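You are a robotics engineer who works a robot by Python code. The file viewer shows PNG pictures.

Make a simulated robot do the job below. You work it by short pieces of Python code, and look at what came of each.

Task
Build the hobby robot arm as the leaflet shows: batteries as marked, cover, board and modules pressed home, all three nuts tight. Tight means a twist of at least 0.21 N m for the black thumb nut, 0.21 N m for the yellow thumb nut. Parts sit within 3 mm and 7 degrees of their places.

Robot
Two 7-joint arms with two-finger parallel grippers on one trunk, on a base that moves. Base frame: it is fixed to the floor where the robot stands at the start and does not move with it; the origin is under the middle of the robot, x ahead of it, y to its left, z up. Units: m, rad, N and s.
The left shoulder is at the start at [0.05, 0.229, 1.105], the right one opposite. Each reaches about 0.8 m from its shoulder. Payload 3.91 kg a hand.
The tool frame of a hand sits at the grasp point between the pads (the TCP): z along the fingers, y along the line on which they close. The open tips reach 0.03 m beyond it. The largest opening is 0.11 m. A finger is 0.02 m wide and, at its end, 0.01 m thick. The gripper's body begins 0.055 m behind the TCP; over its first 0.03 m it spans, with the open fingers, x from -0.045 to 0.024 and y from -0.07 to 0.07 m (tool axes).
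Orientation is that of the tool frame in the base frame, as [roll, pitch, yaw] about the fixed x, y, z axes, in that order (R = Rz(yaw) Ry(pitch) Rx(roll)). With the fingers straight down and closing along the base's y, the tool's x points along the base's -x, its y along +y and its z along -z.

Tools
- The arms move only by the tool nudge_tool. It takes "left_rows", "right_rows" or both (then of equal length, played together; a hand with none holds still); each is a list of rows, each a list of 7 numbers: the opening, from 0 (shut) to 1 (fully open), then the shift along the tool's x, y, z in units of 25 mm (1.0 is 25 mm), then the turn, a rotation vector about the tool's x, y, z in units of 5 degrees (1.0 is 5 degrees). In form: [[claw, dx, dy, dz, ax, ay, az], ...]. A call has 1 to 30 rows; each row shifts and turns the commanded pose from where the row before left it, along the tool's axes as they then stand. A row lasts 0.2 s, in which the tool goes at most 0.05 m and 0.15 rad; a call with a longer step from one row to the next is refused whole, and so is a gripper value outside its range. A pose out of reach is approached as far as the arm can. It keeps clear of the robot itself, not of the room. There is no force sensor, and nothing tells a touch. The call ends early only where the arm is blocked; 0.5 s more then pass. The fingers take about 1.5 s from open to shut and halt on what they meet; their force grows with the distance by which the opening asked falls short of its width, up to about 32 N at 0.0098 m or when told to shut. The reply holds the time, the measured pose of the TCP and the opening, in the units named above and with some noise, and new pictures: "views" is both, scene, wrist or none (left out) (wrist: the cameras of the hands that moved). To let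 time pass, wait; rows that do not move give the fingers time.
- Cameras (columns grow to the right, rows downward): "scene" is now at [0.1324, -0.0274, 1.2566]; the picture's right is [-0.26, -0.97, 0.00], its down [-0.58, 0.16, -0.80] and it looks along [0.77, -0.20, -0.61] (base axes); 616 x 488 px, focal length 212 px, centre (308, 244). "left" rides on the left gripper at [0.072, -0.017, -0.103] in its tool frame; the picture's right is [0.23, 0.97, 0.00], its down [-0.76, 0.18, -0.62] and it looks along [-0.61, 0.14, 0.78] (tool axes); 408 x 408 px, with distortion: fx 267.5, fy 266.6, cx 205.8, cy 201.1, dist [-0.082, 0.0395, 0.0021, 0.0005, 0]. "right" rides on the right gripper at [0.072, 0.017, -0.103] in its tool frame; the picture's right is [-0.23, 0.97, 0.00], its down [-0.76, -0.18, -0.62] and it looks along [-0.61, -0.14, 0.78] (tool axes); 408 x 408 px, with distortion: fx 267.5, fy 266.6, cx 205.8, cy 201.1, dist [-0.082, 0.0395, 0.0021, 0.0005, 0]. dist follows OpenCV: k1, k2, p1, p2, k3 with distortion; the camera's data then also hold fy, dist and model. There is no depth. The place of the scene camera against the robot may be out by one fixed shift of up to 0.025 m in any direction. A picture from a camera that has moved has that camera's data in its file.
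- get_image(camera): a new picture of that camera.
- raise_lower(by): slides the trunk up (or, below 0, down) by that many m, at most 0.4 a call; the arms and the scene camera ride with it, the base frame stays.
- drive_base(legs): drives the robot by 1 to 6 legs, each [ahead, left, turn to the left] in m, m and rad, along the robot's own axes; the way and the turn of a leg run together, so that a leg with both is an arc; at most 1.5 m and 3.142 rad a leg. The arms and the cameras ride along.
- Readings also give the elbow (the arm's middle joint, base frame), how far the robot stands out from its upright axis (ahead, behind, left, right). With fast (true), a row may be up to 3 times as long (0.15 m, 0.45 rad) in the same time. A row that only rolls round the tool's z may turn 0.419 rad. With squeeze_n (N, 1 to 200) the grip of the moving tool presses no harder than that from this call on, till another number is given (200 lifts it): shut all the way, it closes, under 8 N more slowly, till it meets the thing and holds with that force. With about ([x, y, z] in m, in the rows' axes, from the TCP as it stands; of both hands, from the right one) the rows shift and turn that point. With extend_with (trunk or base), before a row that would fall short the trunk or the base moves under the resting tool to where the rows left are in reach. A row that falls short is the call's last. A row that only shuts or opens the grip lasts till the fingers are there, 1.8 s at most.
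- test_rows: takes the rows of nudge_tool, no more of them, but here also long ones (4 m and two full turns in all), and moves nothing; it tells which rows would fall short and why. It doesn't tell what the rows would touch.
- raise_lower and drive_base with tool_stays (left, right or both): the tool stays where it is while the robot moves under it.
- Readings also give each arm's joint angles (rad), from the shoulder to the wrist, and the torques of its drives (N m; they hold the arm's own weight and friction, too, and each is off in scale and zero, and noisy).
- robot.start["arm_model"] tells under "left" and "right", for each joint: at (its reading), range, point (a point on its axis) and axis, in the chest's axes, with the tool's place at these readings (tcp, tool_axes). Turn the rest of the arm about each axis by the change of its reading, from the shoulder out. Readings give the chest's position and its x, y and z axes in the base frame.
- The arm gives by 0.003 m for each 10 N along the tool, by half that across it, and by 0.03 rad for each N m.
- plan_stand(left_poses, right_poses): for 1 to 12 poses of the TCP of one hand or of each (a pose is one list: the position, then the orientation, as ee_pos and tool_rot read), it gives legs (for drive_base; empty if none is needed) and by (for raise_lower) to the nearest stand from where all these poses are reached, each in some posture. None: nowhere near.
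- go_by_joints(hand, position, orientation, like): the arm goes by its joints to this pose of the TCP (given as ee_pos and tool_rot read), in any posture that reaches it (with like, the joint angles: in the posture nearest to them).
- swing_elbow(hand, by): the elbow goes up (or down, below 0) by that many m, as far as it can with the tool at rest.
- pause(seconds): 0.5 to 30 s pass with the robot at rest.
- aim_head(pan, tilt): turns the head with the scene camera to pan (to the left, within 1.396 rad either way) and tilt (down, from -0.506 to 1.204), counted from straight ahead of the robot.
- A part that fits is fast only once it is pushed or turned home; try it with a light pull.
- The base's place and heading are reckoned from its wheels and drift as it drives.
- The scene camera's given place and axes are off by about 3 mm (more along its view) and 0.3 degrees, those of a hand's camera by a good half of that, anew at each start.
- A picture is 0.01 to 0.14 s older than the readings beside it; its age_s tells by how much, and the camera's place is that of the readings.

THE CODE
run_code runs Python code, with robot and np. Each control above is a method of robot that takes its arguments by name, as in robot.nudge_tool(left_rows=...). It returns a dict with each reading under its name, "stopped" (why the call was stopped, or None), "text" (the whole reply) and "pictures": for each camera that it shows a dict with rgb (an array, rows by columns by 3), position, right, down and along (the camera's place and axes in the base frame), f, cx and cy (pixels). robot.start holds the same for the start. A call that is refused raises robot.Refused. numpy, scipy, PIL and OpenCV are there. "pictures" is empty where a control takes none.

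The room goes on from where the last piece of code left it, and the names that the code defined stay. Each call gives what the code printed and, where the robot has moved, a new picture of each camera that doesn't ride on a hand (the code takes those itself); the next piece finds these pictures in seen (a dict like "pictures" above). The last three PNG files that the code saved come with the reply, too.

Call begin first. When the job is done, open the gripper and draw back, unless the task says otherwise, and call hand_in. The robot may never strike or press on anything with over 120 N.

Request:
begin()

```text
The code runs in /workdir/runs/start0.
t: 0.0
left_ee_pos: [0.4583, 0.07, 1.0919]
left_tool_rot: [-3.141, 0.002, -3.141]
left_opening: 0.1099
left_joint angles: [1.911, 0.391, -1.477, 1.503, -1.264, 1.81, -1.977]
left_joint torques: [13.01, -0.48, 4.74, -1.3, 0.08, 0.15, 0.11]
left_elbow: [0.3274, 0.3317, 1.2082]
right_ee_pos: [0.393, -0.2765, 1.0765]
right_tool_rot: [3.141, 0.001, -3.141]
right_opening: 0.11
right_joint angles: [-0.356, 2.36, 0.536, 1.922, -0.864, 1.377, -2.506]
right_joint torques: [8.55, 5.28, 4.27, -3.94, 0.05, 0.02, -0.04]
right_elbow: [0.1455, -0.4405, 1.3153]
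trunk travel left (down, up): [-0.325, 0.178]
robot x, y, heading: [0.0011, 0.0036, -0.001]
stands out: [0.504, 0.295, 0.391, 0.515]
chest position: [-0.0001, -0.0003, 1.1053]
chest axes: [[1.0, 0.0, 0.0], [0.0, 1.0, 0.0], [0.0, 0.0, 1.0]]
head pan, tilt: [-0.26, 0.649]
at 0 s; pictures: scene
```

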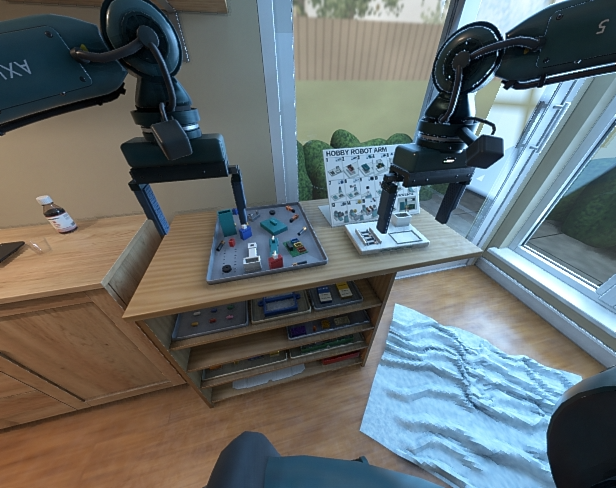

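```python
from PIL import Image
import cv2, json
print(robot.start.keys())
for k,v in robot.start.items():
    if k not in ('pictures','text'): print(k, v)
def save(p,name,s=2,box=None):
    im=Image.fromarray(np.asarray(p['rgb']).astype(np.uint8))
    if box: im=im.crop(box)
    im=im.resize((int(im.width*s),int(im.height*s)),Image.BICUBIC)
    im.save(name)
for c in ['left','right']:
    r=robot.get_image(camera=c)
    print(r['text'])
    p=r['pictures'][c]
    print({k:v for k,v in p.items() if k!='rgb'})
    save(p,c+'.png',2)
r=robot.get_image(camera='scene')
p=r['pictures']['scene']
print({k:v for k,v in p.items() if k!='rgb'})
save(p,'scene.png',4,(180,120,480,320))
```

```text
dict_keys(['stopped', 'text', 't', 'left_ee_pos', 'left_tool_rot', 'left_opening', 'left_joint angles', 'left_joint torques', 'left_elbow', 'right_ee_pos', 'right_tool_rot', 'right_opening', 'right_joint angles', 'right_joint torques', 'right_elbow', 'trunk travel left (down, up)', 'robot x, y, heading', 'stands out', 'chest position', 'chest axes', 'head pan, tilt', 'pictures', 'arm_model'])
stopped None
t 0.0
left_ee_pos [0.4583, 0.07, 1.0919]
left_tool_rot [-3.141, 0.002, -3.141]
left_opening 0.1099
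left_joint angles [1.911, 0.391, -1.477, 1.503, -1.264, 1.81, -1.977]
left_joint torques [13.01, -0.48, 4.74, -1.3, 0.08, 0.15, 0.11]
left_elbow [0.3274, 0.3317, 1.2082]
right_ee_pos [0.393, -0.2765, 1.0765]
right_tool_rot [3.141, 0.001, -3.141]
right_opening 0.11
right_joint angles [-0.356, 2.36, 0.536, 1.922, -0.864, 1.377, -2.506]
right_joint torques [8.55, 5.28, 4.27, -3.94, 0.05, 0.02, -0.04]
right_elbow [0.1455, -0.4405, 1.3153]
trunk travel left (down, up) [-0.325, 0.178]
robot x, y, heading [0.0011, 0.0036, -0.001]
stands out [0.504, 0.295, 0.391, 0.515]
chest position [-0.0001, -0.0003, 1.1053]
chest axes [[1.0, 0.0, 0.0], [0.0, 1.0, 0.0], [0.0, 0.0, 1.0]]
head pan, tilt [-0.26, 0.649]
arm_model {'left': {'at': [1.91114, 0.3913, -1.47568, 1.50203, -1.26432, 1.80956, -1.97798], 'range': [[-1.15192, 2.96706], [-0.40143, 2.56563], [-2.56563, 2.56563], [0.03491, 2.51327], [-2.86234, 2.86234], [-2.00713, 2.00713], [-3.00197, 3.00197]], 'point': [[0.05, 0.1646, 0.0], [0.05, 0.229, 0.0], [0.131, 0.2645, 0.0287], [0.3267, 0.3288, 0.1], [0.3806, 0.2521, 0.1286], [0.4592, 0.0702, 0.1769], [0.4592, 0.0701, 0.1219]], 'axis': [[0.0, -1.0, 0.0], [-0.3337, 0.0, 0.9427], [-0.8714, -0.3814, -0.3085], [0.3664, -0.0878, -0.9263], [-0.3854, 0.8918, -0.2369], [0.918, 0.3966, -0.0002], [0.0, 0.0004, 1.0]], 'slides': [False, False, False, False, False, False, False], 'tcp': [0.4592, 0.0701, -0.0131], 'tool_axes': [[-1.0, -0.0006, 0.0], [-0.0006, 1.0, -0.0004], [0.0, -0.0004, -1.0]]}, 'right': {'at': [-0.35605, 2.35969, 0.53582, 1.92143, -0.86341, 1.37619, -2.50629], 'range': [[-1.15192, 2.96706], [-0.40143, 2.56563], [-2.56563, 2.56563], [0.03491, 2.51327], [-2.86234, 2.86234], [-2.00713, 2.00713], [-3.00197, 3.00197]], 'point': [[0.05, -0.1646, 0.0], [0.05, -0.229, 0.0], [0.073, -0.2945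, 0.0619], [0.1453, -0.4402, 0.2069], [0.2321, -0.395, 0.2011], [0.3932, -0.2762, 0.1617], [0.3932, -0.2762, 0.1067]], 'axis': [[0.0, -1.0, 0.0], [-0.9373, 0.0, 0.3485], [0.2473, -0.7046, 0.6651], [-0.2674, 0.6101, 0.7458], [0.7897, 0.5823, -0.1933], [-0.5935, 0.8049, 0.0002], [-0.0001, 0.0002, -1.0]], 'slides': [False, False, False, False, False, False, False], 'tcp': [0.3932, -0.2762, -0.0283], 'tool_axes': [[-1.0, 0.0, 0.0001], [0.0, 1.0, 0.0002], [-0.0001, 0.0002, -1.0]]}}
taken
{'position': array([0.3857, 0.0526, 1.1956]), 'right': array([-0.2289,  0.9734,  0.0013]), 'down': array([0.7625, 0.1785, 0.6218]), 'along': array([ 0.6051,  0.1433, -0.7831]), 'f': 267.5, 'cx': 205.8, 'cy': 201.1, 'fy': 266.6, 'dist': array([-0.082 ,  0.0395,  0.0021,  0.0005,  0.    ]), 'model': 'radial', 'age_s': 0.02}
taken
{'position': array([ 0.3203, -0.2594,  1.1795]), 'right': array([ 2.281e-01,  9.736e-01, -6.000e-04]), 'down': array([ 0.7621, -0.1782,  0.6224]), 'along': array([ 0.6059, -0.1425, -0.7827]), 'f': 267.5, 'cx': 205.8, 'cy': 201.1, 'fy': 266.6, 'dist': array([-0.082 ,  0.0395,  0.0021,  0.0005,  0.    ]), 'model': 'radial', 'age_s': 0.04}
{'position': array([ 0.1324, -0.0274,  1.2566]), 'right': array([-0.257 , -0.9664,  0.    ]), 'down': array([-0.5847,  0.1555, -0.7962]), 'along': array([ 0.7694, -0.2046, -0.6051]), 'f': 211.9, 'cx': 308.0, 'cy': 244.0, 'age_s': 0.014}
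at 0 s; pictures: left.png, right.png, scene.png
```

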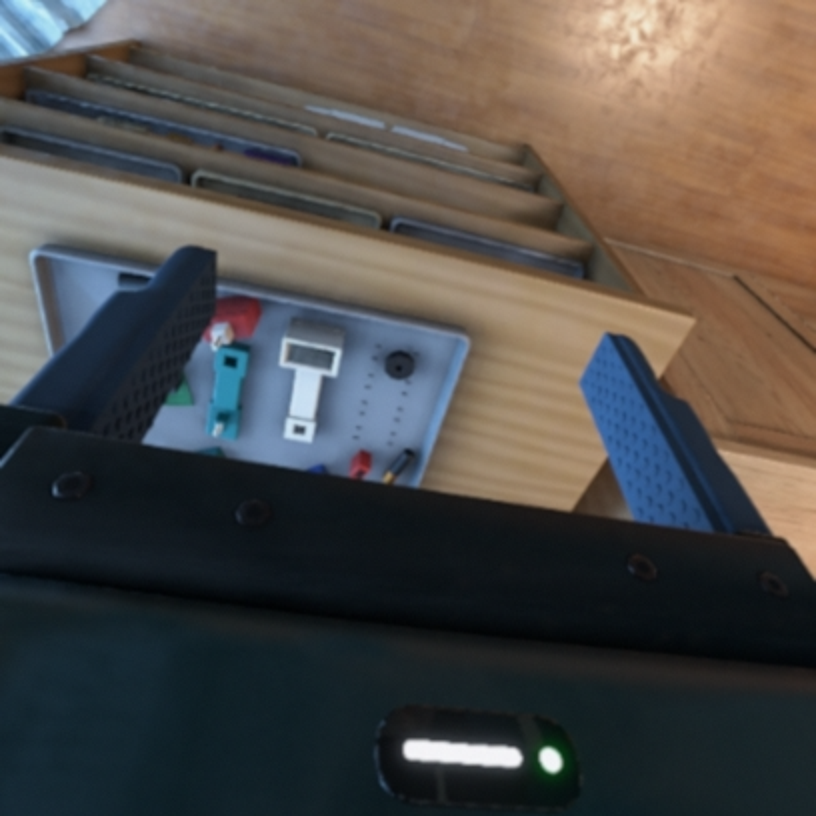

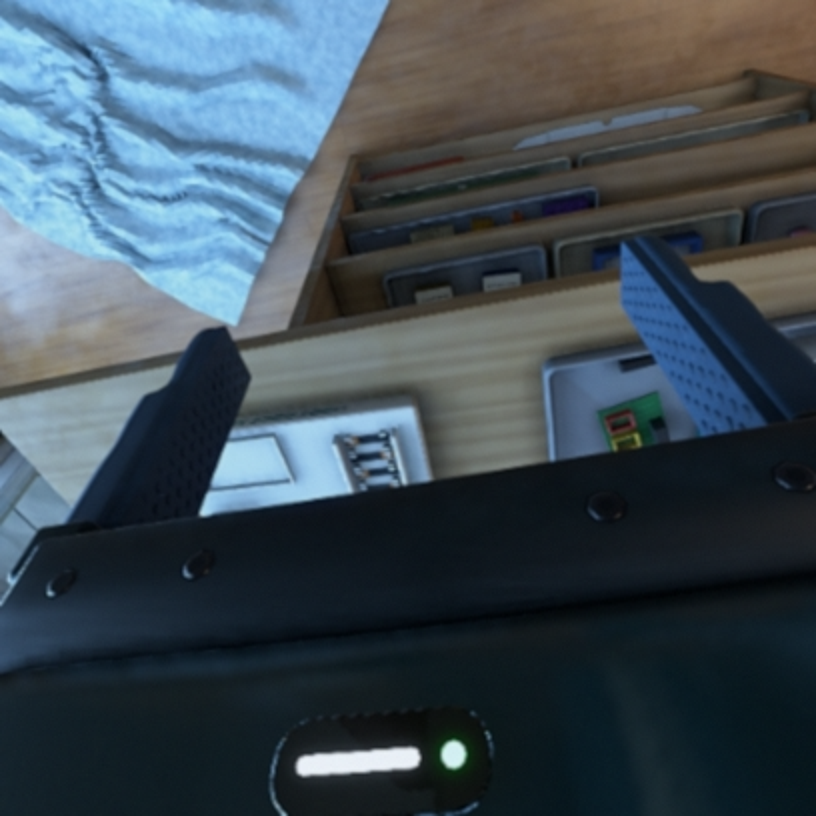

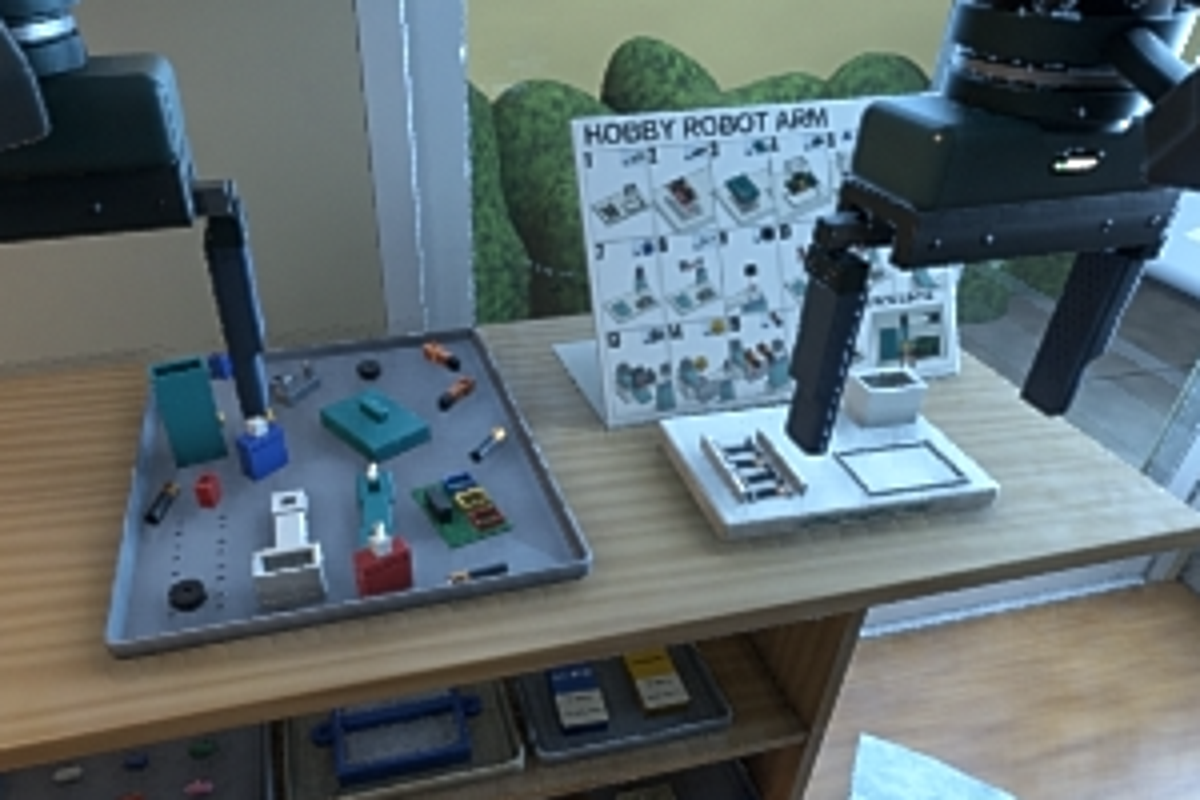

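```python
lib = r'''
import numpy as np, cv2, json, pickle, time
from PIL import Image, ImageDraw
from scipy.spatial.transform import Rotation as Rot
np.set_printoptions(precision=4, suppress=True, linewidth=160)
def rpy2R(r): return Rot.from_euler('xyz', r).as_matrix()
def R2rpy(R): return Rot.from_matrix(R).as_euler('xyz')
def Rz(a): return Rot.from_euler('z', a, degrees=True).as_matrix()
def Ry(a): return Rot.from_euler('y', a, degrees=True).as_matrix()
def Rx(a): return Rot.from_euler('x', a, degrees=True).as_matrix()
RD=np.array([[-1,0,0],[0,1,0],[0,0,-1.]])
def Kof(p):
    K=np.array([[p['f'],0,p['cx']],[0,p.get('fy',p['f']),p['cy']],[0,0,1.]])
    d=np.array(p['dist'],float) if 'dist' in p else np.zeros(5)
    return K,d
def camR(p):
    M=np.array([p['right'],p['down'],p['along']],float).T
    u,s,vt=np.linalg.svd(M); return u@vt
def ray(p,uv):
    K,d=Kof(p)
    n=cv2.undistortPoints(np.array([[uv]],float),K,d)[0,0]
    v=camR(p)@np.array([n[0],n[1],1.]); return np.array(p['position'],float), v/np.linalg.norm(v)
def onz(p,uv,z):
    o,v=ray(p,uv); return o+v*(z-o[2])/v[2]
def proj(p,X):
    X=np.atleast_2d(np.array(X,float)); K,d=Kof(p)
    Xc=(X-np.array(p['position']))@camR(p)
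    uv,_=cv2.projectPoints(Xc,np.zeros(3),np.zeros(3),K,d)
    return uv[:,0,:]
def tri(obs):
    A=np.zeros((3,3));b=np.zeros(3);rs=[]
    for p,uv in obs:
        o,v=ray(p,uv); M=np.eye(3)-np.outer(v,v); A+=M;b+=M@o; rs.append((o,M))
    X=np.linalg.solve(A,b)
    return X,[round(float(np.linalg.norm(M@(X-o)))*1000,2) for o,M in rs]
def save(p,name,s=2,box=None,flip=False):
    im=Image.fromarray(np.asarray(p['rgb']).astype(np.uint8))
    if box: im=im.crop(box)
    im=im.resize((int(im.width*s),int(im.height*s)),Image.BICUBIC)
    if flip: im=im.rotate(180)
    im.save(name)
'''
open('lib.py','w').write(lib); exec(lib)
pl=robot.get_image(camera='left')['pictures']['left']
pr=robot.get_image(camera='right')['pictures']['right']
ps=robot.get_image(camera='scene')['pictures']['scene']
S=lambda x,y:(180+x/4-0.5,120+y/4-0.5)
H=lambda x,y:(x/2-0.5,y/2-0.5)
print('tray near-right', tri([(pl,H(35,252)),(pr,H(547,366)),(ps,S(590,560))]))
print('tray near-right', tri([(pl,H(35,252)),(pr,H(547,366))]))
print('tray near-left', tri([(pl,H(468,335)),(ps,S(108,640))]))
print('black nut', tri([(pl,H(400,365)),(ps,S(187,592))]))
print('base corner', tri([(pr,H(415,402)),(ps,S(724,522))]))
print('table corner', tri([(pl,H(693,320)),(ps,(122,317))]))
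```

```text
tray near-right (array([ 0.6061, -0.2083,  0.8025]), [7.21, 6.52, 10.28])
tray near-right (array([ 0.6099, -0.2054,  0.7924]), [3.28, 3.28])
tray near-left (array([0.592 , 0.142 , 0.8289]), [4.72, 4.72])
black nut (array([0.6441, 0.0967, 0.8135]), [5.86, 5.86])
base corner (array([ 0.5831, -0.3175,  0.843 ]), [2.74, 2.74])
table corner (array([0.549 , 0.3398, 0.7954]), [1.19, 1.19])
at 0 s; pictures: none, as the robot has not moved
```

```python
for n,uv in dict(lfBL=(608,425),lfBR=(960,375),trayFL=(158,362),trayFR=(478,332),trayNR=(590,572),trayNL=(110,655),bNL=(726,540),bNR=(997,500),bFL=(661,436),tabNR=(1200,530)).items():
    print(n,onz(ps,S(*uv),0.795))
lib2=r'''
STATE={}
def upd(r):
    for k,v in r.items():
        if k not in('pictures','text'): STATE[k]=v
    return r
def pose(h):
    return np.array(STATE[h+'_ee_pos'],float), rpy2R(STATE[h+'_tool_rot'])
def st(h=None):
    for k in ([h] if h else ['left','right']):
        print(k,'pos',STATE[k+'_ee_pos'],'rot',np.round(np.degrees(STATE[k+'_tool_rot']),1),'open',STATE[k+'_opening'],'q',STATE[k+'_joint angles'])
'''
open('lib2.py','w').write(lib2); exec(lib2)
upd(robot.start)
print(robot.test_rows(right_rows=[[1,-4,0,0,0,0,0]])['text'])
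print(robot.plan_stand(left_poses=[[0.92,0.1,0.82,np.pi,0,np.pi],[0.63,0.1,0.82,np.pi,0,np.pi]],right_poses=[[0.92,-0.15,0.82,np.pi,0,np.pi],[0.65,-0.5,0.82,np.pi,0,np.pi],[0.75,-0.45,1.05,np.pi,0,np.pi]])['text'])
```

```text
lfBL [ 0.8132 -0.3072  0.795 ]
lfBR [ 0.8104 -0.7211  0.795 ]
trayFL [1.0716 0.1431 0.795 ]
trayFR [ 1.0521 -0.2268  0.795 ]
trayNR [ 0.6082 -0.2174  0.795 ]
trayNL [0.6131 0.1473 0.795 ]
bNL [ 0.6167 -0.3415  0.795 ]
bNR [ 0.6051 -0.6016  0.795 ]
bFL [ 0.7804 -0.3512  0.795 ]
tabNR [ 0.5244 -0.7403  0.795 ]
every row is in reach
legs: None
by: None
at 0 s; pictures: scene
```

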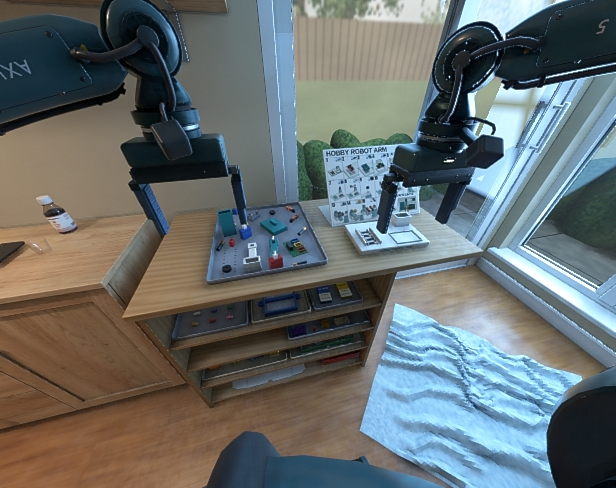

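```python
for n,uv in dict(rugNL=(361,430),rugFL=(396,304),rugN=(440,487),shelfL=(212,406),shelfR=(363,367)).items():
    print(n,onz(ps,uv,0.0))
r=upd(robot.aim_head(pan=0,tilt=1.2))
p=r['pictures']['scene']; save(p,'a.png',2)
print({k:v for k,v in p.items() if k!='rgb'})
```

```text
rugNL [ 0.3173 -0.326   0.    ]
rugFL [ 0.8846 -0.8776  0.    ]
rugN [ 0.0817 -0.5475  0.    ]
shelfL [0.5867 0.3371 0.    ]
shelfR [ 0.5602 -0.4574  0.    ]
{'position': array([0.0944, 0.0001, 1.2082]), 'right': array([ 0.0008, -1.    ,  0.    ]), 'down': array([-0.9315, -0.0007, -0.3637]), 'along': array([ 0.3637,  0.0003, -0.9315]), 'f': 211.9, 'cx': 308.0, 'cy': 244.0, 'age_s': 0.013}
at 1 s; pictures: scene, a.png
```

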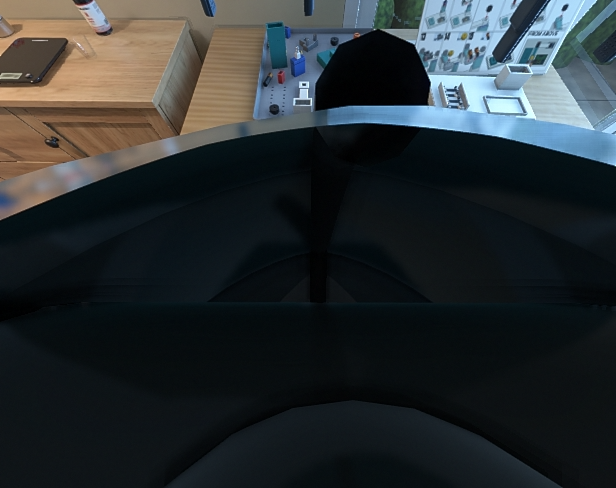

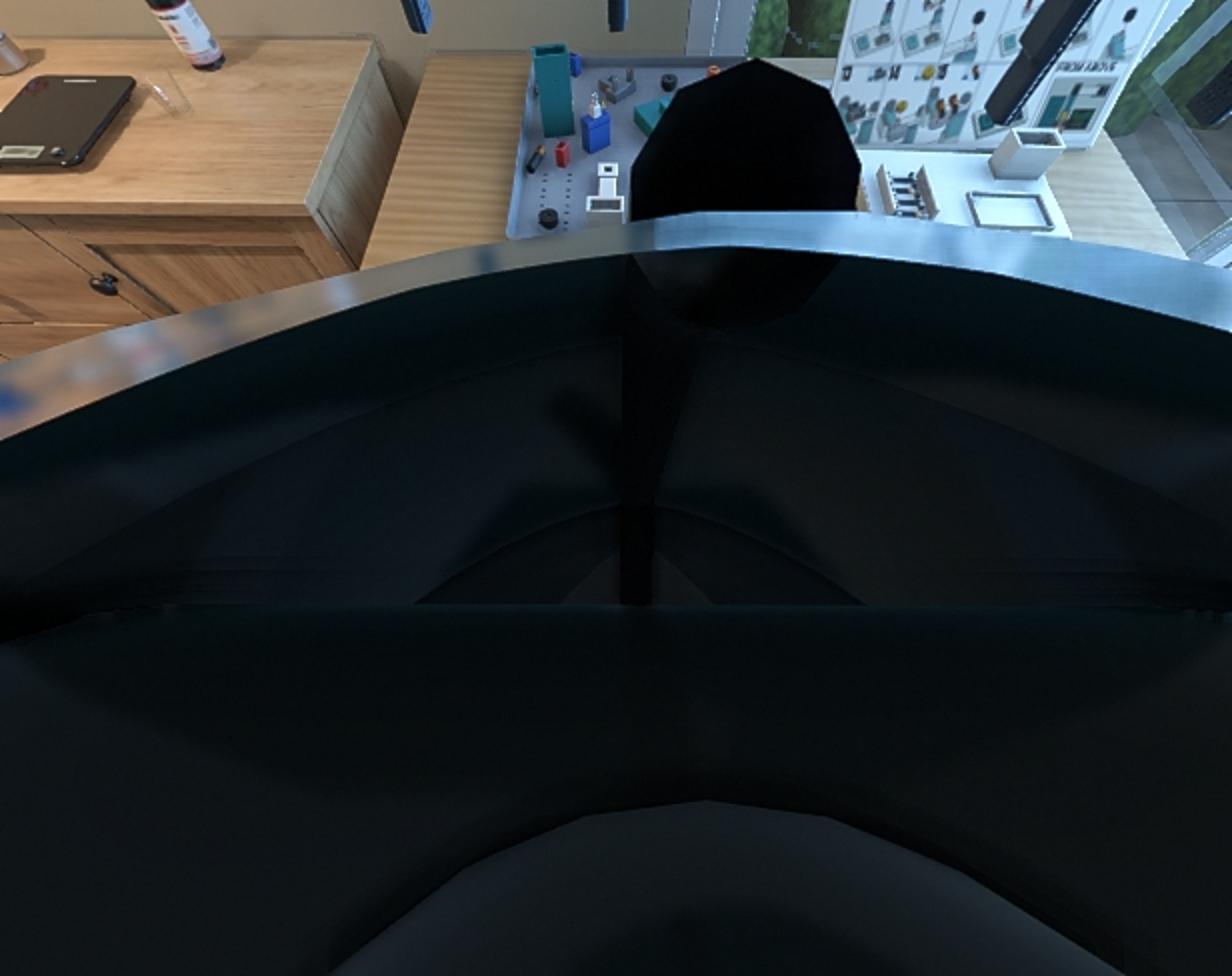

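```python
lib3=r'''
CMD={}; GRIP={'left':1.0,'right':1.0}
def sync(h=None):
    for k in ([h] if h else ['left','right']): CMD[k]=pose(k)
def rows_between(p0,R0,p1,R1,g,step=0.03,astep=6.0,n=None):
    rv=Rot.from_matrix(R0.T@R1).as_rotvec()
    if n is None:
        n=int(max(1,np.ceil(np.linalg.norm(p1-p0)/step-1e-6),np.ceil(np.degrees(np.linalg.norm(rv))/astep-1e-6)))
    rows=[];R=R0.copy();dR=Rot.from_rotvec(rv/n).as_matrix()
    for i in range(n):
        d=R.T@(p1-p0)/n/0.025
        rows.append([float(g)]+[float(x) for x in d]+[float(x) for x in np.degrees(rv/n)/5])
        R=R@dR
    return rows
def send(h,rows,views=None,**kw):
    r=None
    for i in range(0,len(rows),30):
        a={h+'_rows':rows[i:i+30]}
        if views and i+30>=len(rows): a['views']=views
        r=upd(robot.nudge_tool(**a,**kw))
        if r['stopped']:
            print('STOPPED',h,r['stopped']); sync(h); return r
    return r
def err(h):
    p,R=pose(h); pc,Rc=CMD[h]
    return (p-pc)*1000, np.degrees(Rot.from_matrix(R@Rc.T).as_rotvec())
def move(h,p=None,R=None,g=None,step=0.03,astep=6.0,views=None,quiet=False,hold=0,**kw):
    p0,R0=CMD[h]
    p=p0 if p is None else np.array(p,float); R=R0 if R is None else R
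    if g is not None: GRIP[h]=g
    rows=rows_between(p0,R0,p,R,GRIP[h],step,astep)+[[GRIP[h],0,0,0,0,0,0]]*hold
    CMD[h]=(p.copy(),R.copy())
    r=send(h,rows,views,**kw)
    if not quiet:
        e,a=err(h); print(h,'at',np.array(STATE[h+'_ee_pos']),'err mm',np.round(e,1),'deg',np.round(a,1),'open',STATE[h+'_opening'])
    return r
def rel(h,d,**kw): return move(h,CMD[h][0]+np.array(d,float),**kw)
PICS={}
def snap(c,name=None):
    p=robot.get_image(camera=c)['pictures'][c]
    p=dict(p)
    if c!='scene': p['tcp']=pose(c); p['open']=STATE[c+'_opening']
    p['cam']=c; p['base']=list(STATE['robot x, y, heading'])
    if name: PICS[name]=p
    return p
'''
open('lib3.py','w').write(lib3); exec(lib3)
sync()
upd(robot.aim_head(pan=-0.26,tilt=0.65))
move('left',R=Ry(25)@RD)
p=snap('left'); save(p,'a.png',2)
st('left'); print(STATE['stands out'])
```

```text
left at [0.4588 0.0701 1.0913] err mm [ 0.5  0.1 -0.6] deg [ 0.1 -0.1  0.1] open 0.1099
left pos [0.4588, 0.0701, 1.0913] rot [ 179.9  -24.9 -179.8] open 0.1099 q [2.012, 0.234, -1.808, 1.114, -0.787, 1.93, -2.217]
[0.597, 0.295, 0.352, 0.515]
at 4 s; pictures: scene, a.png
```

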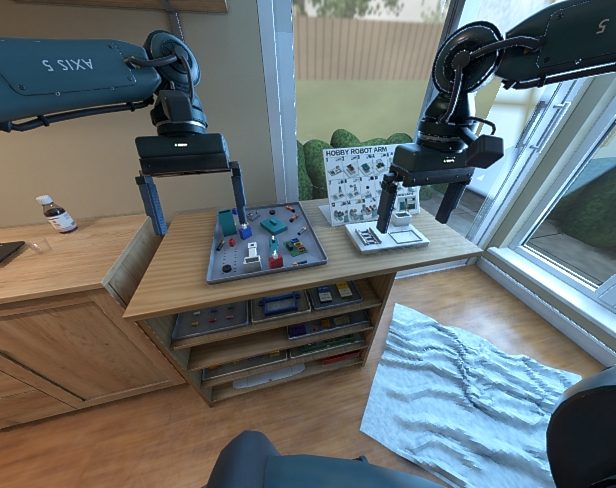

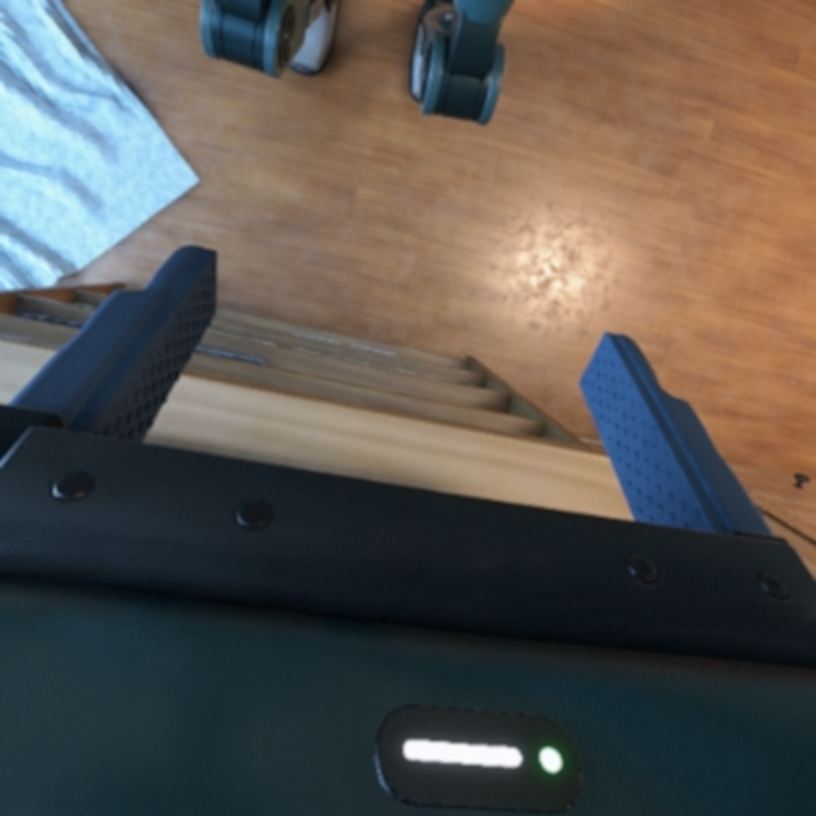

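```python
pA=p
move('left',p=[0.42,0.22,0.98],R=Rz(15)@Ry(40)@RD)
pB=snap('left'); save(pB,'b.png',2)
for z in [0.0,0.3,0.4,0.5,0.6]: print(z,onz(pA,H(456,120),z),onz(pA,H(310,72),z))
```

```text
left at [0.4208 0.2182 0.9804] err mm [ 0.8 -1.8  0.4] deg [0.  0.2 0.1] open 0.1099
0.0 [ 0.083   0.1948 -0.    ] [ 0.0618 -0.1222  0.    ]
0.3 [0.1703 0.1597 0.3   ] [ 0.1543 -0.0791  0.3   ]
0.4 [0.1994 0.148  0.4   ] [ 0.1852 -0.0647  0.4   ]
0.5 [0.2285 0.1363 0.5   ] [ 0.216  -0.0504  0.5   ]
0.6 [0.2576 0.1246 0.6   ] [ 0.2469 -0.036   0.6   ]
at 6 s; pictures: scene, b.png
```

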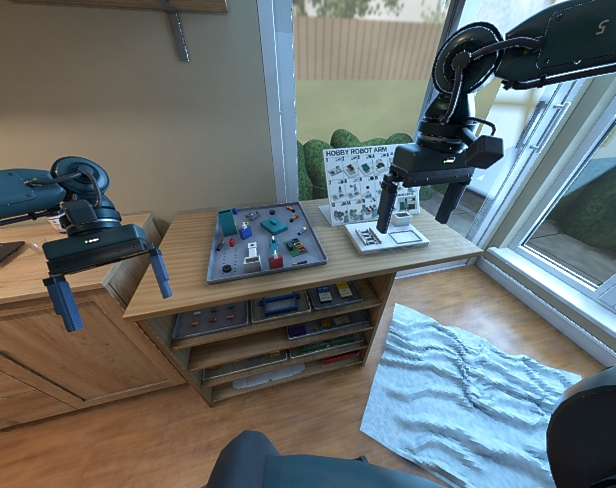

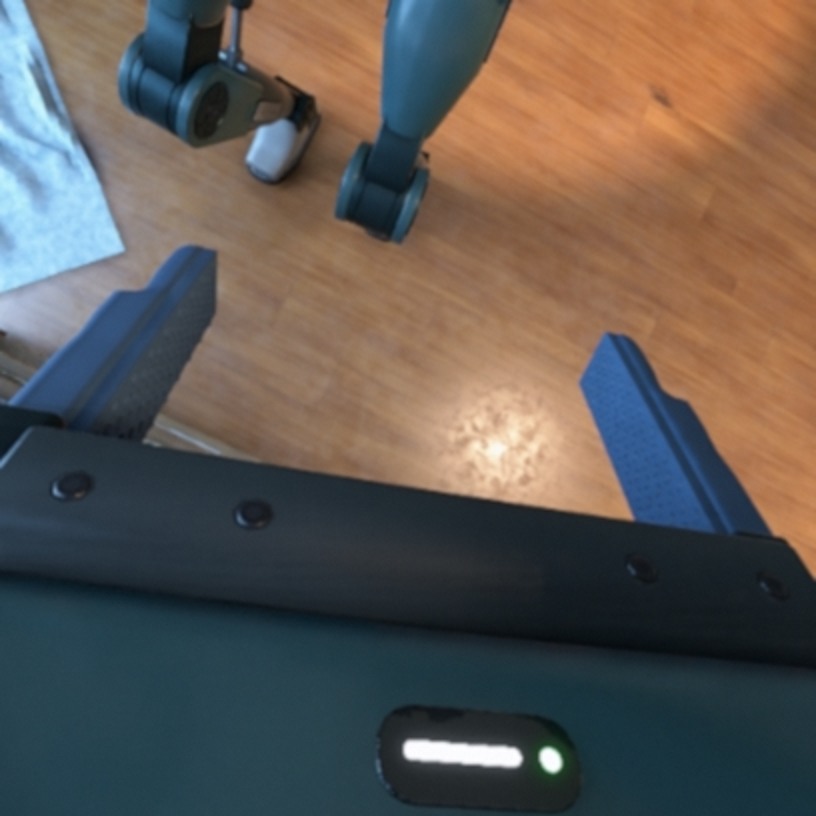

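```python
print(tri([(pA,H(456,120)),(pB,H(368,232))]))
move('left',p=[0.38,0.2,1.10],R=RD)
move('right',p=[0.36,-0.28,1.10],R=RD)
r=upd(robot.drive_base(legs=[[0,-0.2,0],[0.26,0,0]]))
print(r['text']); sync()
```

```text
(array([0.2059, 0.1455, 0.421 ]), [0.39, 0.39])
left at [0.3813 0.2006 1.1008] err mm [1.3 0.6 0.8] deg [-0.1  0.1 -0.2] open 0.1099
right at [ 0.3602 -0.2799  1.0995] err mm [ 0.2  0.1 -0.5] deg [ 0.  -0.2  0. ] open 0.11
t: 13.1
left_ee_pos: [0.6384, 0.003, 1.0995]
left_tool_rot: [3.141, -0.003, 3.138]
left_opening: 0.1099
left_joint angles: [2.241, 0.855, -1.77, 1.93, -1.052, 1.714, -2.077]
left_joint torques: [9.71, -2.67, 4.4, -2.11, 0.04, 0.2, 0.11]
left_elbow: [0.48, 0.254, 1.2389]
right_ee_pos: [0.6176, -0.4755, 1.0995]
right_tool_rot: [3.141, 0.001, 3.14]
right_opening: 0.11
right_joint angles: [-0.264, 2.271, 0.581, 1.995, -0.869, 1.487, -2.449]
right_joint torques: [7.34, 5.46, 4.19, -3.82, 0.05, 0.03, -0.02]
right_elbow: [0.3773, -0.6529, 1.299]
trunk travel left (down, up): [-0.325, 0.178]
robot x, y, heading: [0.2592, -0.1983, -0.003]
stands out: [0.428, 0.295, 0.515, 0.534]
chest position: [0.2576, -0.1958, 1.1044]
chest axes: [[1.0, -0.0017, -0.0003], [0.0017, 1.0, 0.0], [0.0003, 0.0, 1.0]]
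head pan, tilt: [-0.26, 0.651]
at 13 s; pictures: scene
```

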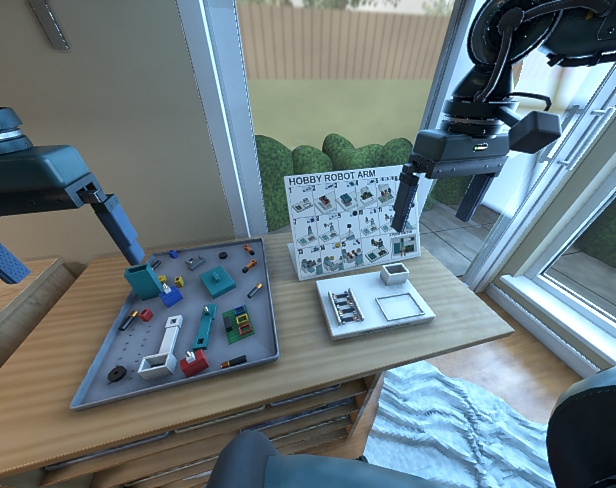

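```python
ps2=seen['scene']
print('TL',tri([(ps,S(573,120)),(ps2,(284.5,175.5))]))
print('BL',tri([(ps,S(608,425)),(ps2,(298,281))]))
print('BR',tri([(ps,S(960,375)),(ps2,(422,258))]))
save(ps2,'s.png',6,(275,155,440,345))
R=Ry(-60)@RD
move('right',p=[0.66,-0.47,1.03],R=R)
p=snap('right','lf0'); save(p,'a.png',3,flip=True); st('right')
```

```text
TL (array([ 0.9791, -0.3127,  1.0477]), [0.22, 0.22])
BL (array([ 0.8057, -0.3045,  0.7998]), [0.39, 0.39])
BR (array([ 0.7947, -0.7093,  0.8056]), [3.24, 3.24])
right at [ 0.6515 -0.4718  1.0467] err mm [-8.5 -1.8 16.7] deg [-0.  14.7  0. ] open 0.11
right pos [0.6515, -0.4718, 1.0467] rot [-180.    45.3 -180. ] open 0.11 q [-0.089, 1.969, 0.325, 2.51, -1.922, 1.025, -1.868]
at 15 s; pictures: scene, s.png, a.png
```

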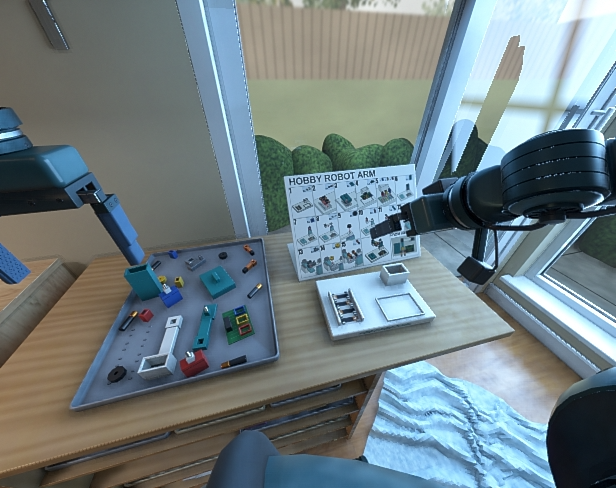

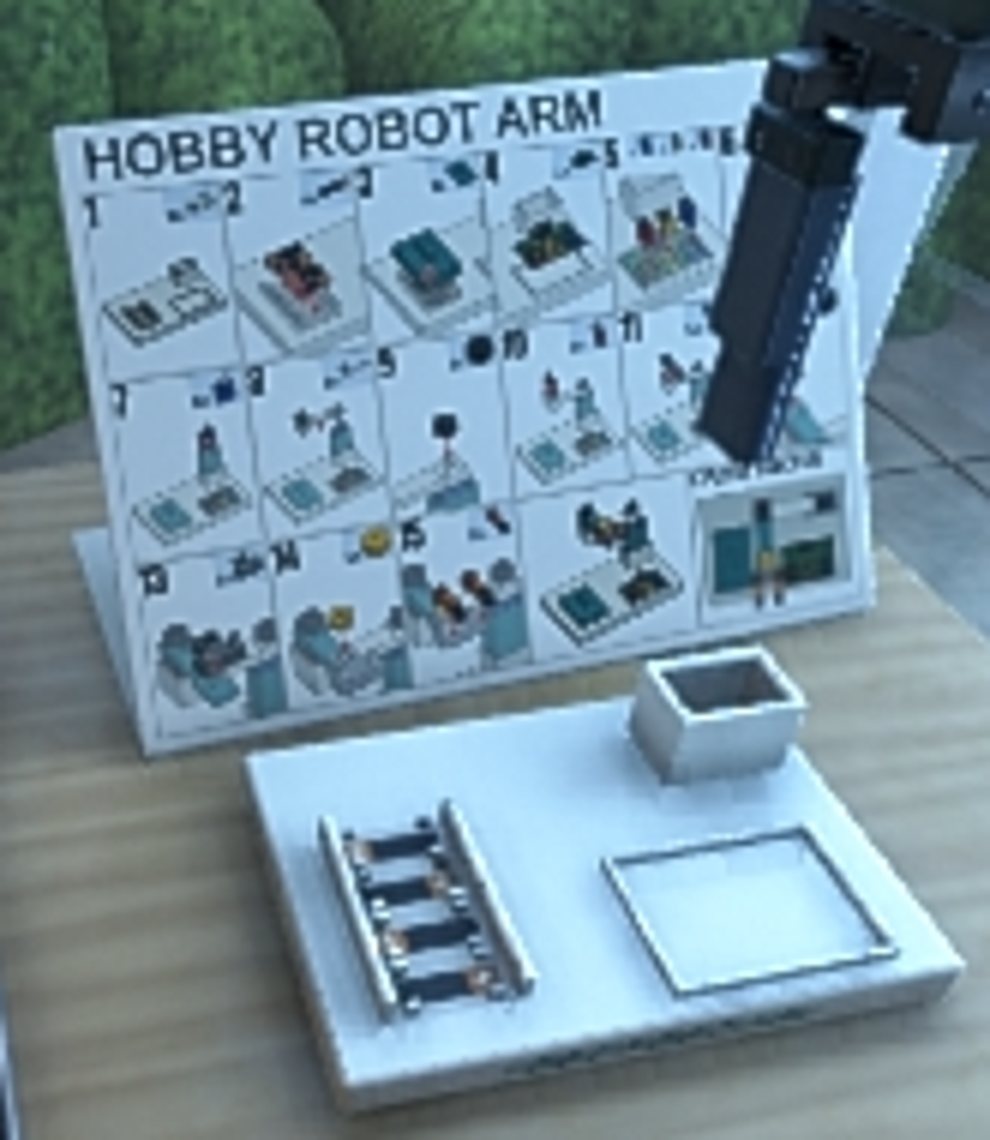

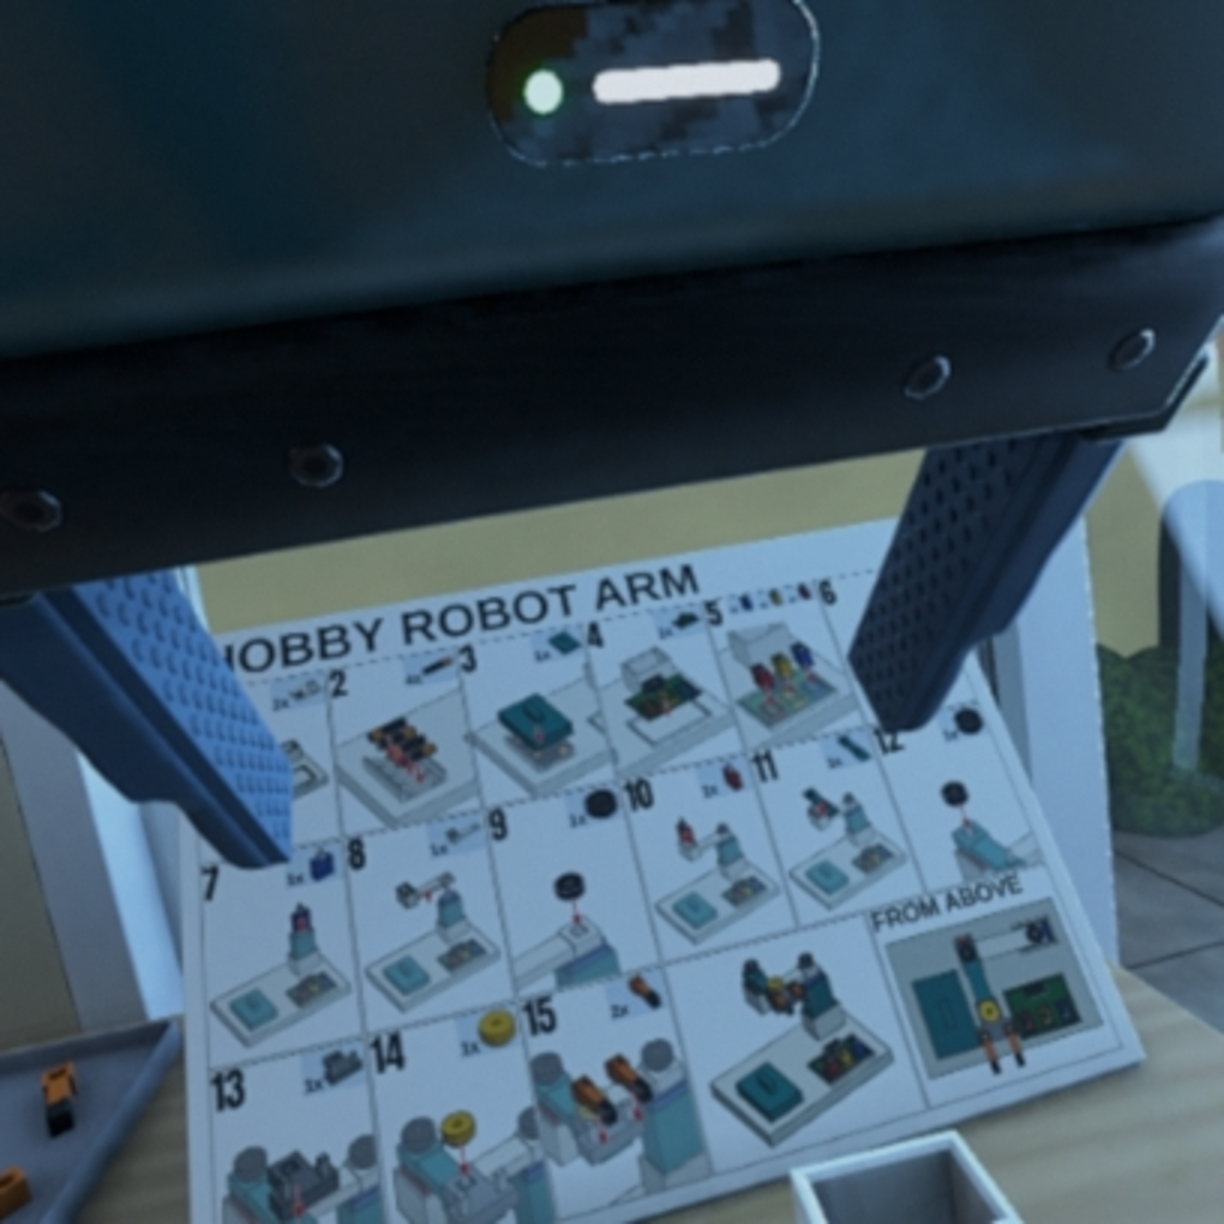

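```python
sync()
r=move('right',p=[0.72,-0.45,1.03],R=Ry(-35)@RD)
print(r['text']); print([k for k in r.keys()])
print(robot.test_rows(right_rows=[[1,0,0,20,0,0,0]])['text'])
```

```text
right at [ 0.7188 -0.4502  1.0307] err mm [-1.2 -0.2  0.7] deg [0.1 0.2 0. ] open 0.11
t: 16.4
left_ee_pos: [0.6389, 0.003, 1.0996]
left_tool_rot: [3.141, -0.002, 3.138]
left_opening: 0.1099
left_joint angles: [2.241, 0.855, -1.77, 1.93, -1.052, 1.716, -2.077]
left_joint torques: [9.4, -2.37, 4.21, -2.49, 0.0, 0.14, 0.11]
left_elbow: [0.4838, 0.2559, 1.2382]
right_ee_pos: [0.7188, -0.4502, 1.0307]
right_tool_rot: [3.14, 0.608, 3.141]
right_opening: 0.11
right_joint angles: [-0.436, 2.288, 0.513, 2.189, -1.648, 0.855, -1.963]
right_joint torques: [8.73, 5.32, 4.77, -3.44, -0.29, -0.16, 0.07]
right_elbow: [0.4117, -0.6502, 1.2916]
right joints allow a turn about the tool's z of: [4.887, -1.047]
trunk travel left (down, up): [-0.325, 0.178]
robot x, y, heading: [0.2597, -0.1983, -0.003]
stands out: [0.488, 0.295, 0.515, 0.529]
chest position: [0.258, -0.1957, 1.1044]
chest axes: [[1.0, -0.0017, -0.0001], [0.0017, 1.0, 0.0], [0.0001, 0.0, 1.0]]
head pan, tilt: [-0.26, 0.651]
['stopped', 'text', 't', 'left_ee_pos', 'left_tool_rot', 'left_opening', 'left_joint angles', 'left_joint torques', 'left_elbow', 'right_ee_pos', 'right_tool_rot', 'right_opening', 'right_joint angles', 'right_joint torques', 'right_elbow', "right joints allow a turn about the tool's z of", 'trunk travel left (down, up)', 'robot x, y, heading', 'stands out', 'chest position', 'chest axes', 'head pan, tilt', 'pictures']
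right hand would fall short: row 1 (row 1: joint 1, 2 at its end (1 is at the shoulder); short by 0.275 m and 0.0 rad; the last pose is in reach with the trunk moved by -0.2 m; with extend_with the robot looks for a place from which the rows are in reach)
at 16 s; pictures: scene
```

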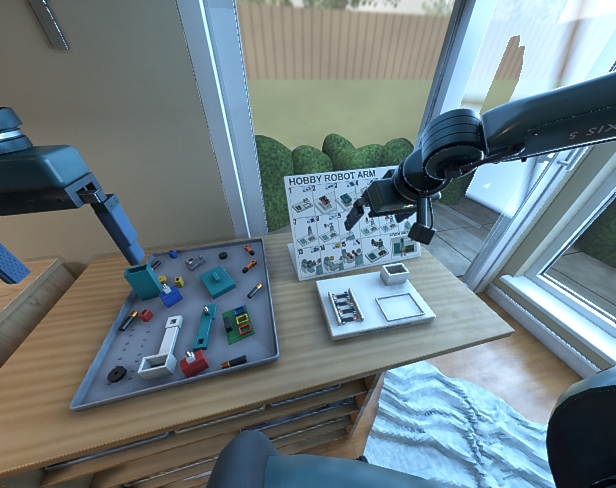

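```python
lib4=r'''
def send(h,rows,views=None,**kw):
    r=None
    for i in range(0,len(rows),30):
        a={h+'_rows':rows[i:i+30]}
        if views and i+30>=len(rows): a['views']=views
        r=upd(robot.nudge_tool(**a,**kw))
        extra=[l for l in r['text'].split('\n') if ('short' in l or 'block' in l or 'stopp' in l or 'reach' in l)]
        if r['stopped'] or extra:
            print('!!',h,r['stopped'],extra); STATE['bad']=True; sync(h); return r
    STATE['bad']=False
    return r
def rect(p,O,U,V,w,h,res=0.0002):
    # plane picture: O top-left, U right, V down
    nu,nv=int(w/res),int(h/res)
    uu,vv=np.meshgrid((np.arange(nu)+.5)*res,(np.arange(nv)+.5)*res)
    X=np.array(O)[None,None]+uu[...,None]*np.array(U)+vv[...,None]*np.array(V)
    K,d=Kof(p); Xc=(X-np.array(p['position']))@camR(p)
    x=Xc[...,0]/Xc[...,2];y=Xc[...,1]/Xc[...,2];r2=x*x+y*y
    f=1+d[0]*r2+d[1]*r2*r2+d[4]*r2**3
    xd=x*f+2*d[2]*x*y+d[3]*(r2+2*x*x); yd=y*f+d[2]*(r2+2*y*y)+2*d[3]*x*y
    mx=(K[0,0]*xd+K[0,2]).astype(np.float32);my=(K[1,1]*yd+K[1,2]).astype(np.float32)
    mx[Xc[...,2]<=0.01]=-10
    return cv2.remap(np.asarray(p['rgb']).astype(np.uint8),mx,my,cv2.INTER_CUBIC)
def stretch(im,lo=0.5,hi=99.5,gam=1.0):
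    im=im.astype(float); m=im.sum(2)>0
    a=np.percentile(im[m],lo); b=np.percentile(im[m],hi)
    return (np.clip((im-a)/(b-a),0,1)**gam*255).astype(np.uint8)
def avgsnap(c,n=3,name=None):
    ps_=[snap(c) for i in range(n)]
    p=dict(ps_[0]); p['rgb']=np.mean([np.asarray(q['rgb'],float) for q in ps_],0).round().astype(np.uint8)
    for k in ['position','right','down','along']: p[k]=np.mean([q[k] for q in ps_],0)
    if name: PICS[name]=p
    return p
'''
open('lib4.py','w').write(lib4); exec(lib4)
p=avgsnap('right',3,'lf1'); save(p,'a.png',3,flip=True)
```

```text
at 16 s; pictures: a.png
```

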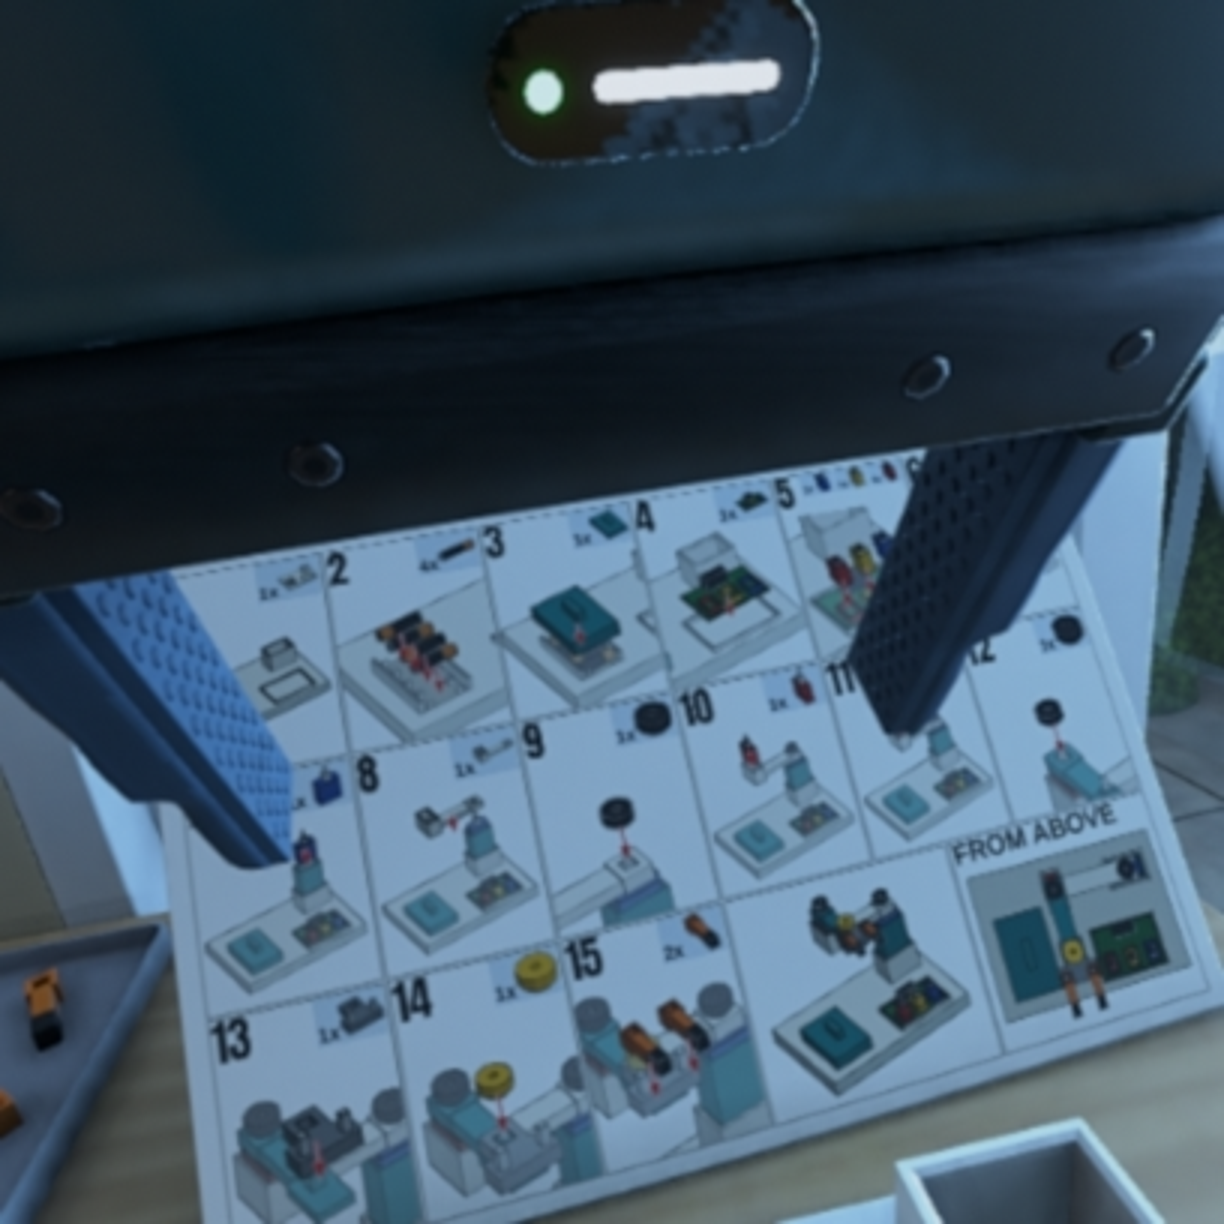

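```python
def F(X,Y,s=3): return (408-X/s-0.5,408-Y/s-0.5)
S2=lambda x,y:(275+x/6-0.5,155+y/6-0.5)
P=[]
for a,b,c in [((496,1028),(535,971),(374,540)),((600,803),(652,718),(481,348)),((989,1011),(1072,951),(767,560)),((566,641),(607,524),(460,171)),((569,886),(617,812),(446,427)),((321,865),(327,788),(224,390))]:
    X,e=tri([(PICS['lf0'],F(*a)),(PICS['lf1'],F(*b)),(ps2,S2(*c))]); print(X,e, tri([(PICS['lf0'],F(*a)),(PICS['lf1'],F(*b))])); P.append(X)
P=np.array(P); c=P.mean(0); n=np.linalg.svd(P-c)[2][2]; n*=-np.sign(n[0]); print(c,n,(P-c)@n)
```

```text
[ 0.835  -0.4284  0.8782] [4.9, 2.49, 6.59] (array([ 0.8556, -0.4262,  0.8591]), [0.49, 0.49])
[ 0.88   -0.4917  0.9474] [4.79, 5.09, 9.36] (array([ 0.8998, -0.4926,  0.9349]), [0.72, 0.72])
[ 0.805  -0.628   0.8489] [5.23, 6.09, 7.83] (array([ 0.8368, -0.6496,  0.8159]), [0.58, 0.58])
[ 0.9365 -0.4947  1.0154] [3.77, 6.14, 9.57] (array([ 0.9659, -0.4957,  1.0067]), [1.15, 1.15])
[ 0.8594 -0.4695  0.9205] [4.62, 3.43, 7.16] (array([ 0.8832, -0.4701,  0.9042]), [0.42, 0.42])
[ 0.8816 -0.3647  0.944 ] [3.98, 3.58, 7.45] (array([ 0.8889, -0.3612,  0.9371]), [0.45, 0.45])
[ 0.8662 -0.4795  0.9257] [-0.7967  0.0172  0.6042] [-0.0029  0.0019 -0.0002 -0.002   0.0025  0.0008]
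at 16 s; pictures: none, as the robot has not moved
```

```python
LV=np.array([0.574,0,0.819]); LN=np.array([-0.819,0,0.574]); LO=np.array([0.80,0,0.80])
CAMT={'right':np.array([0.072,0.017,-0.103]),'left':np.array([0.072,-0.017,-0.103])}
def lookpose(h,T,R,d,px=None):
    # tool pose that puts T at distance d along the ray through the gap between the fingers
    v=np.array([-0.072+0.02,-CAMT[h][1],0.133]); v/=np.linalg.norm(v)
    return np.array(T)-R@(CAMT[h]+v*d)
RL=Ry(-35)@RD
def lf(s,y,d=0.19,name=None):
    T=LO+LV*s+np.array([0,y,0]); tp=lookpose('right',T,RL,d)
    tip=tp+RL@np.array([0,0,0.03]); cl=(tip-LO)@LN
    move('right',p=tp,R=RL,quiet=True)
    p=avgsnap('right',3,name); p['T']=T
    print(name,np.round(tp,3),'clear',round(cl,3),np.round(err('right')[0],1))
    return p
for i,y in enumerate([-0.38,-0.51,-0.64]):
    p=lf(0.225,y,0.185,f'top{i}'); save(p,f't{i}.png',4,(50,0,360,240),flip=True)
```

```text
!! right None ['right hand out of reach, approached as far as the arm can: row 7 (row 7: joint 1, 2 at its end (1 is at the shoulder); short by 0.008 m and 0.0 rad)']
top0 [ 0.894 -0.375  1.043] clear 0.034 [0. 0. 0.]
top1 [ 0.894 -0.505  1.043] clear 0.034 [-0.6  0.8  0. ]
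top2 [ 0.894 -0.635  1.043] clear 0.034 [ 0.4  1.  -1.9]
at 21 s; pictures: scene, t0.png, t1.png, t2.png
```

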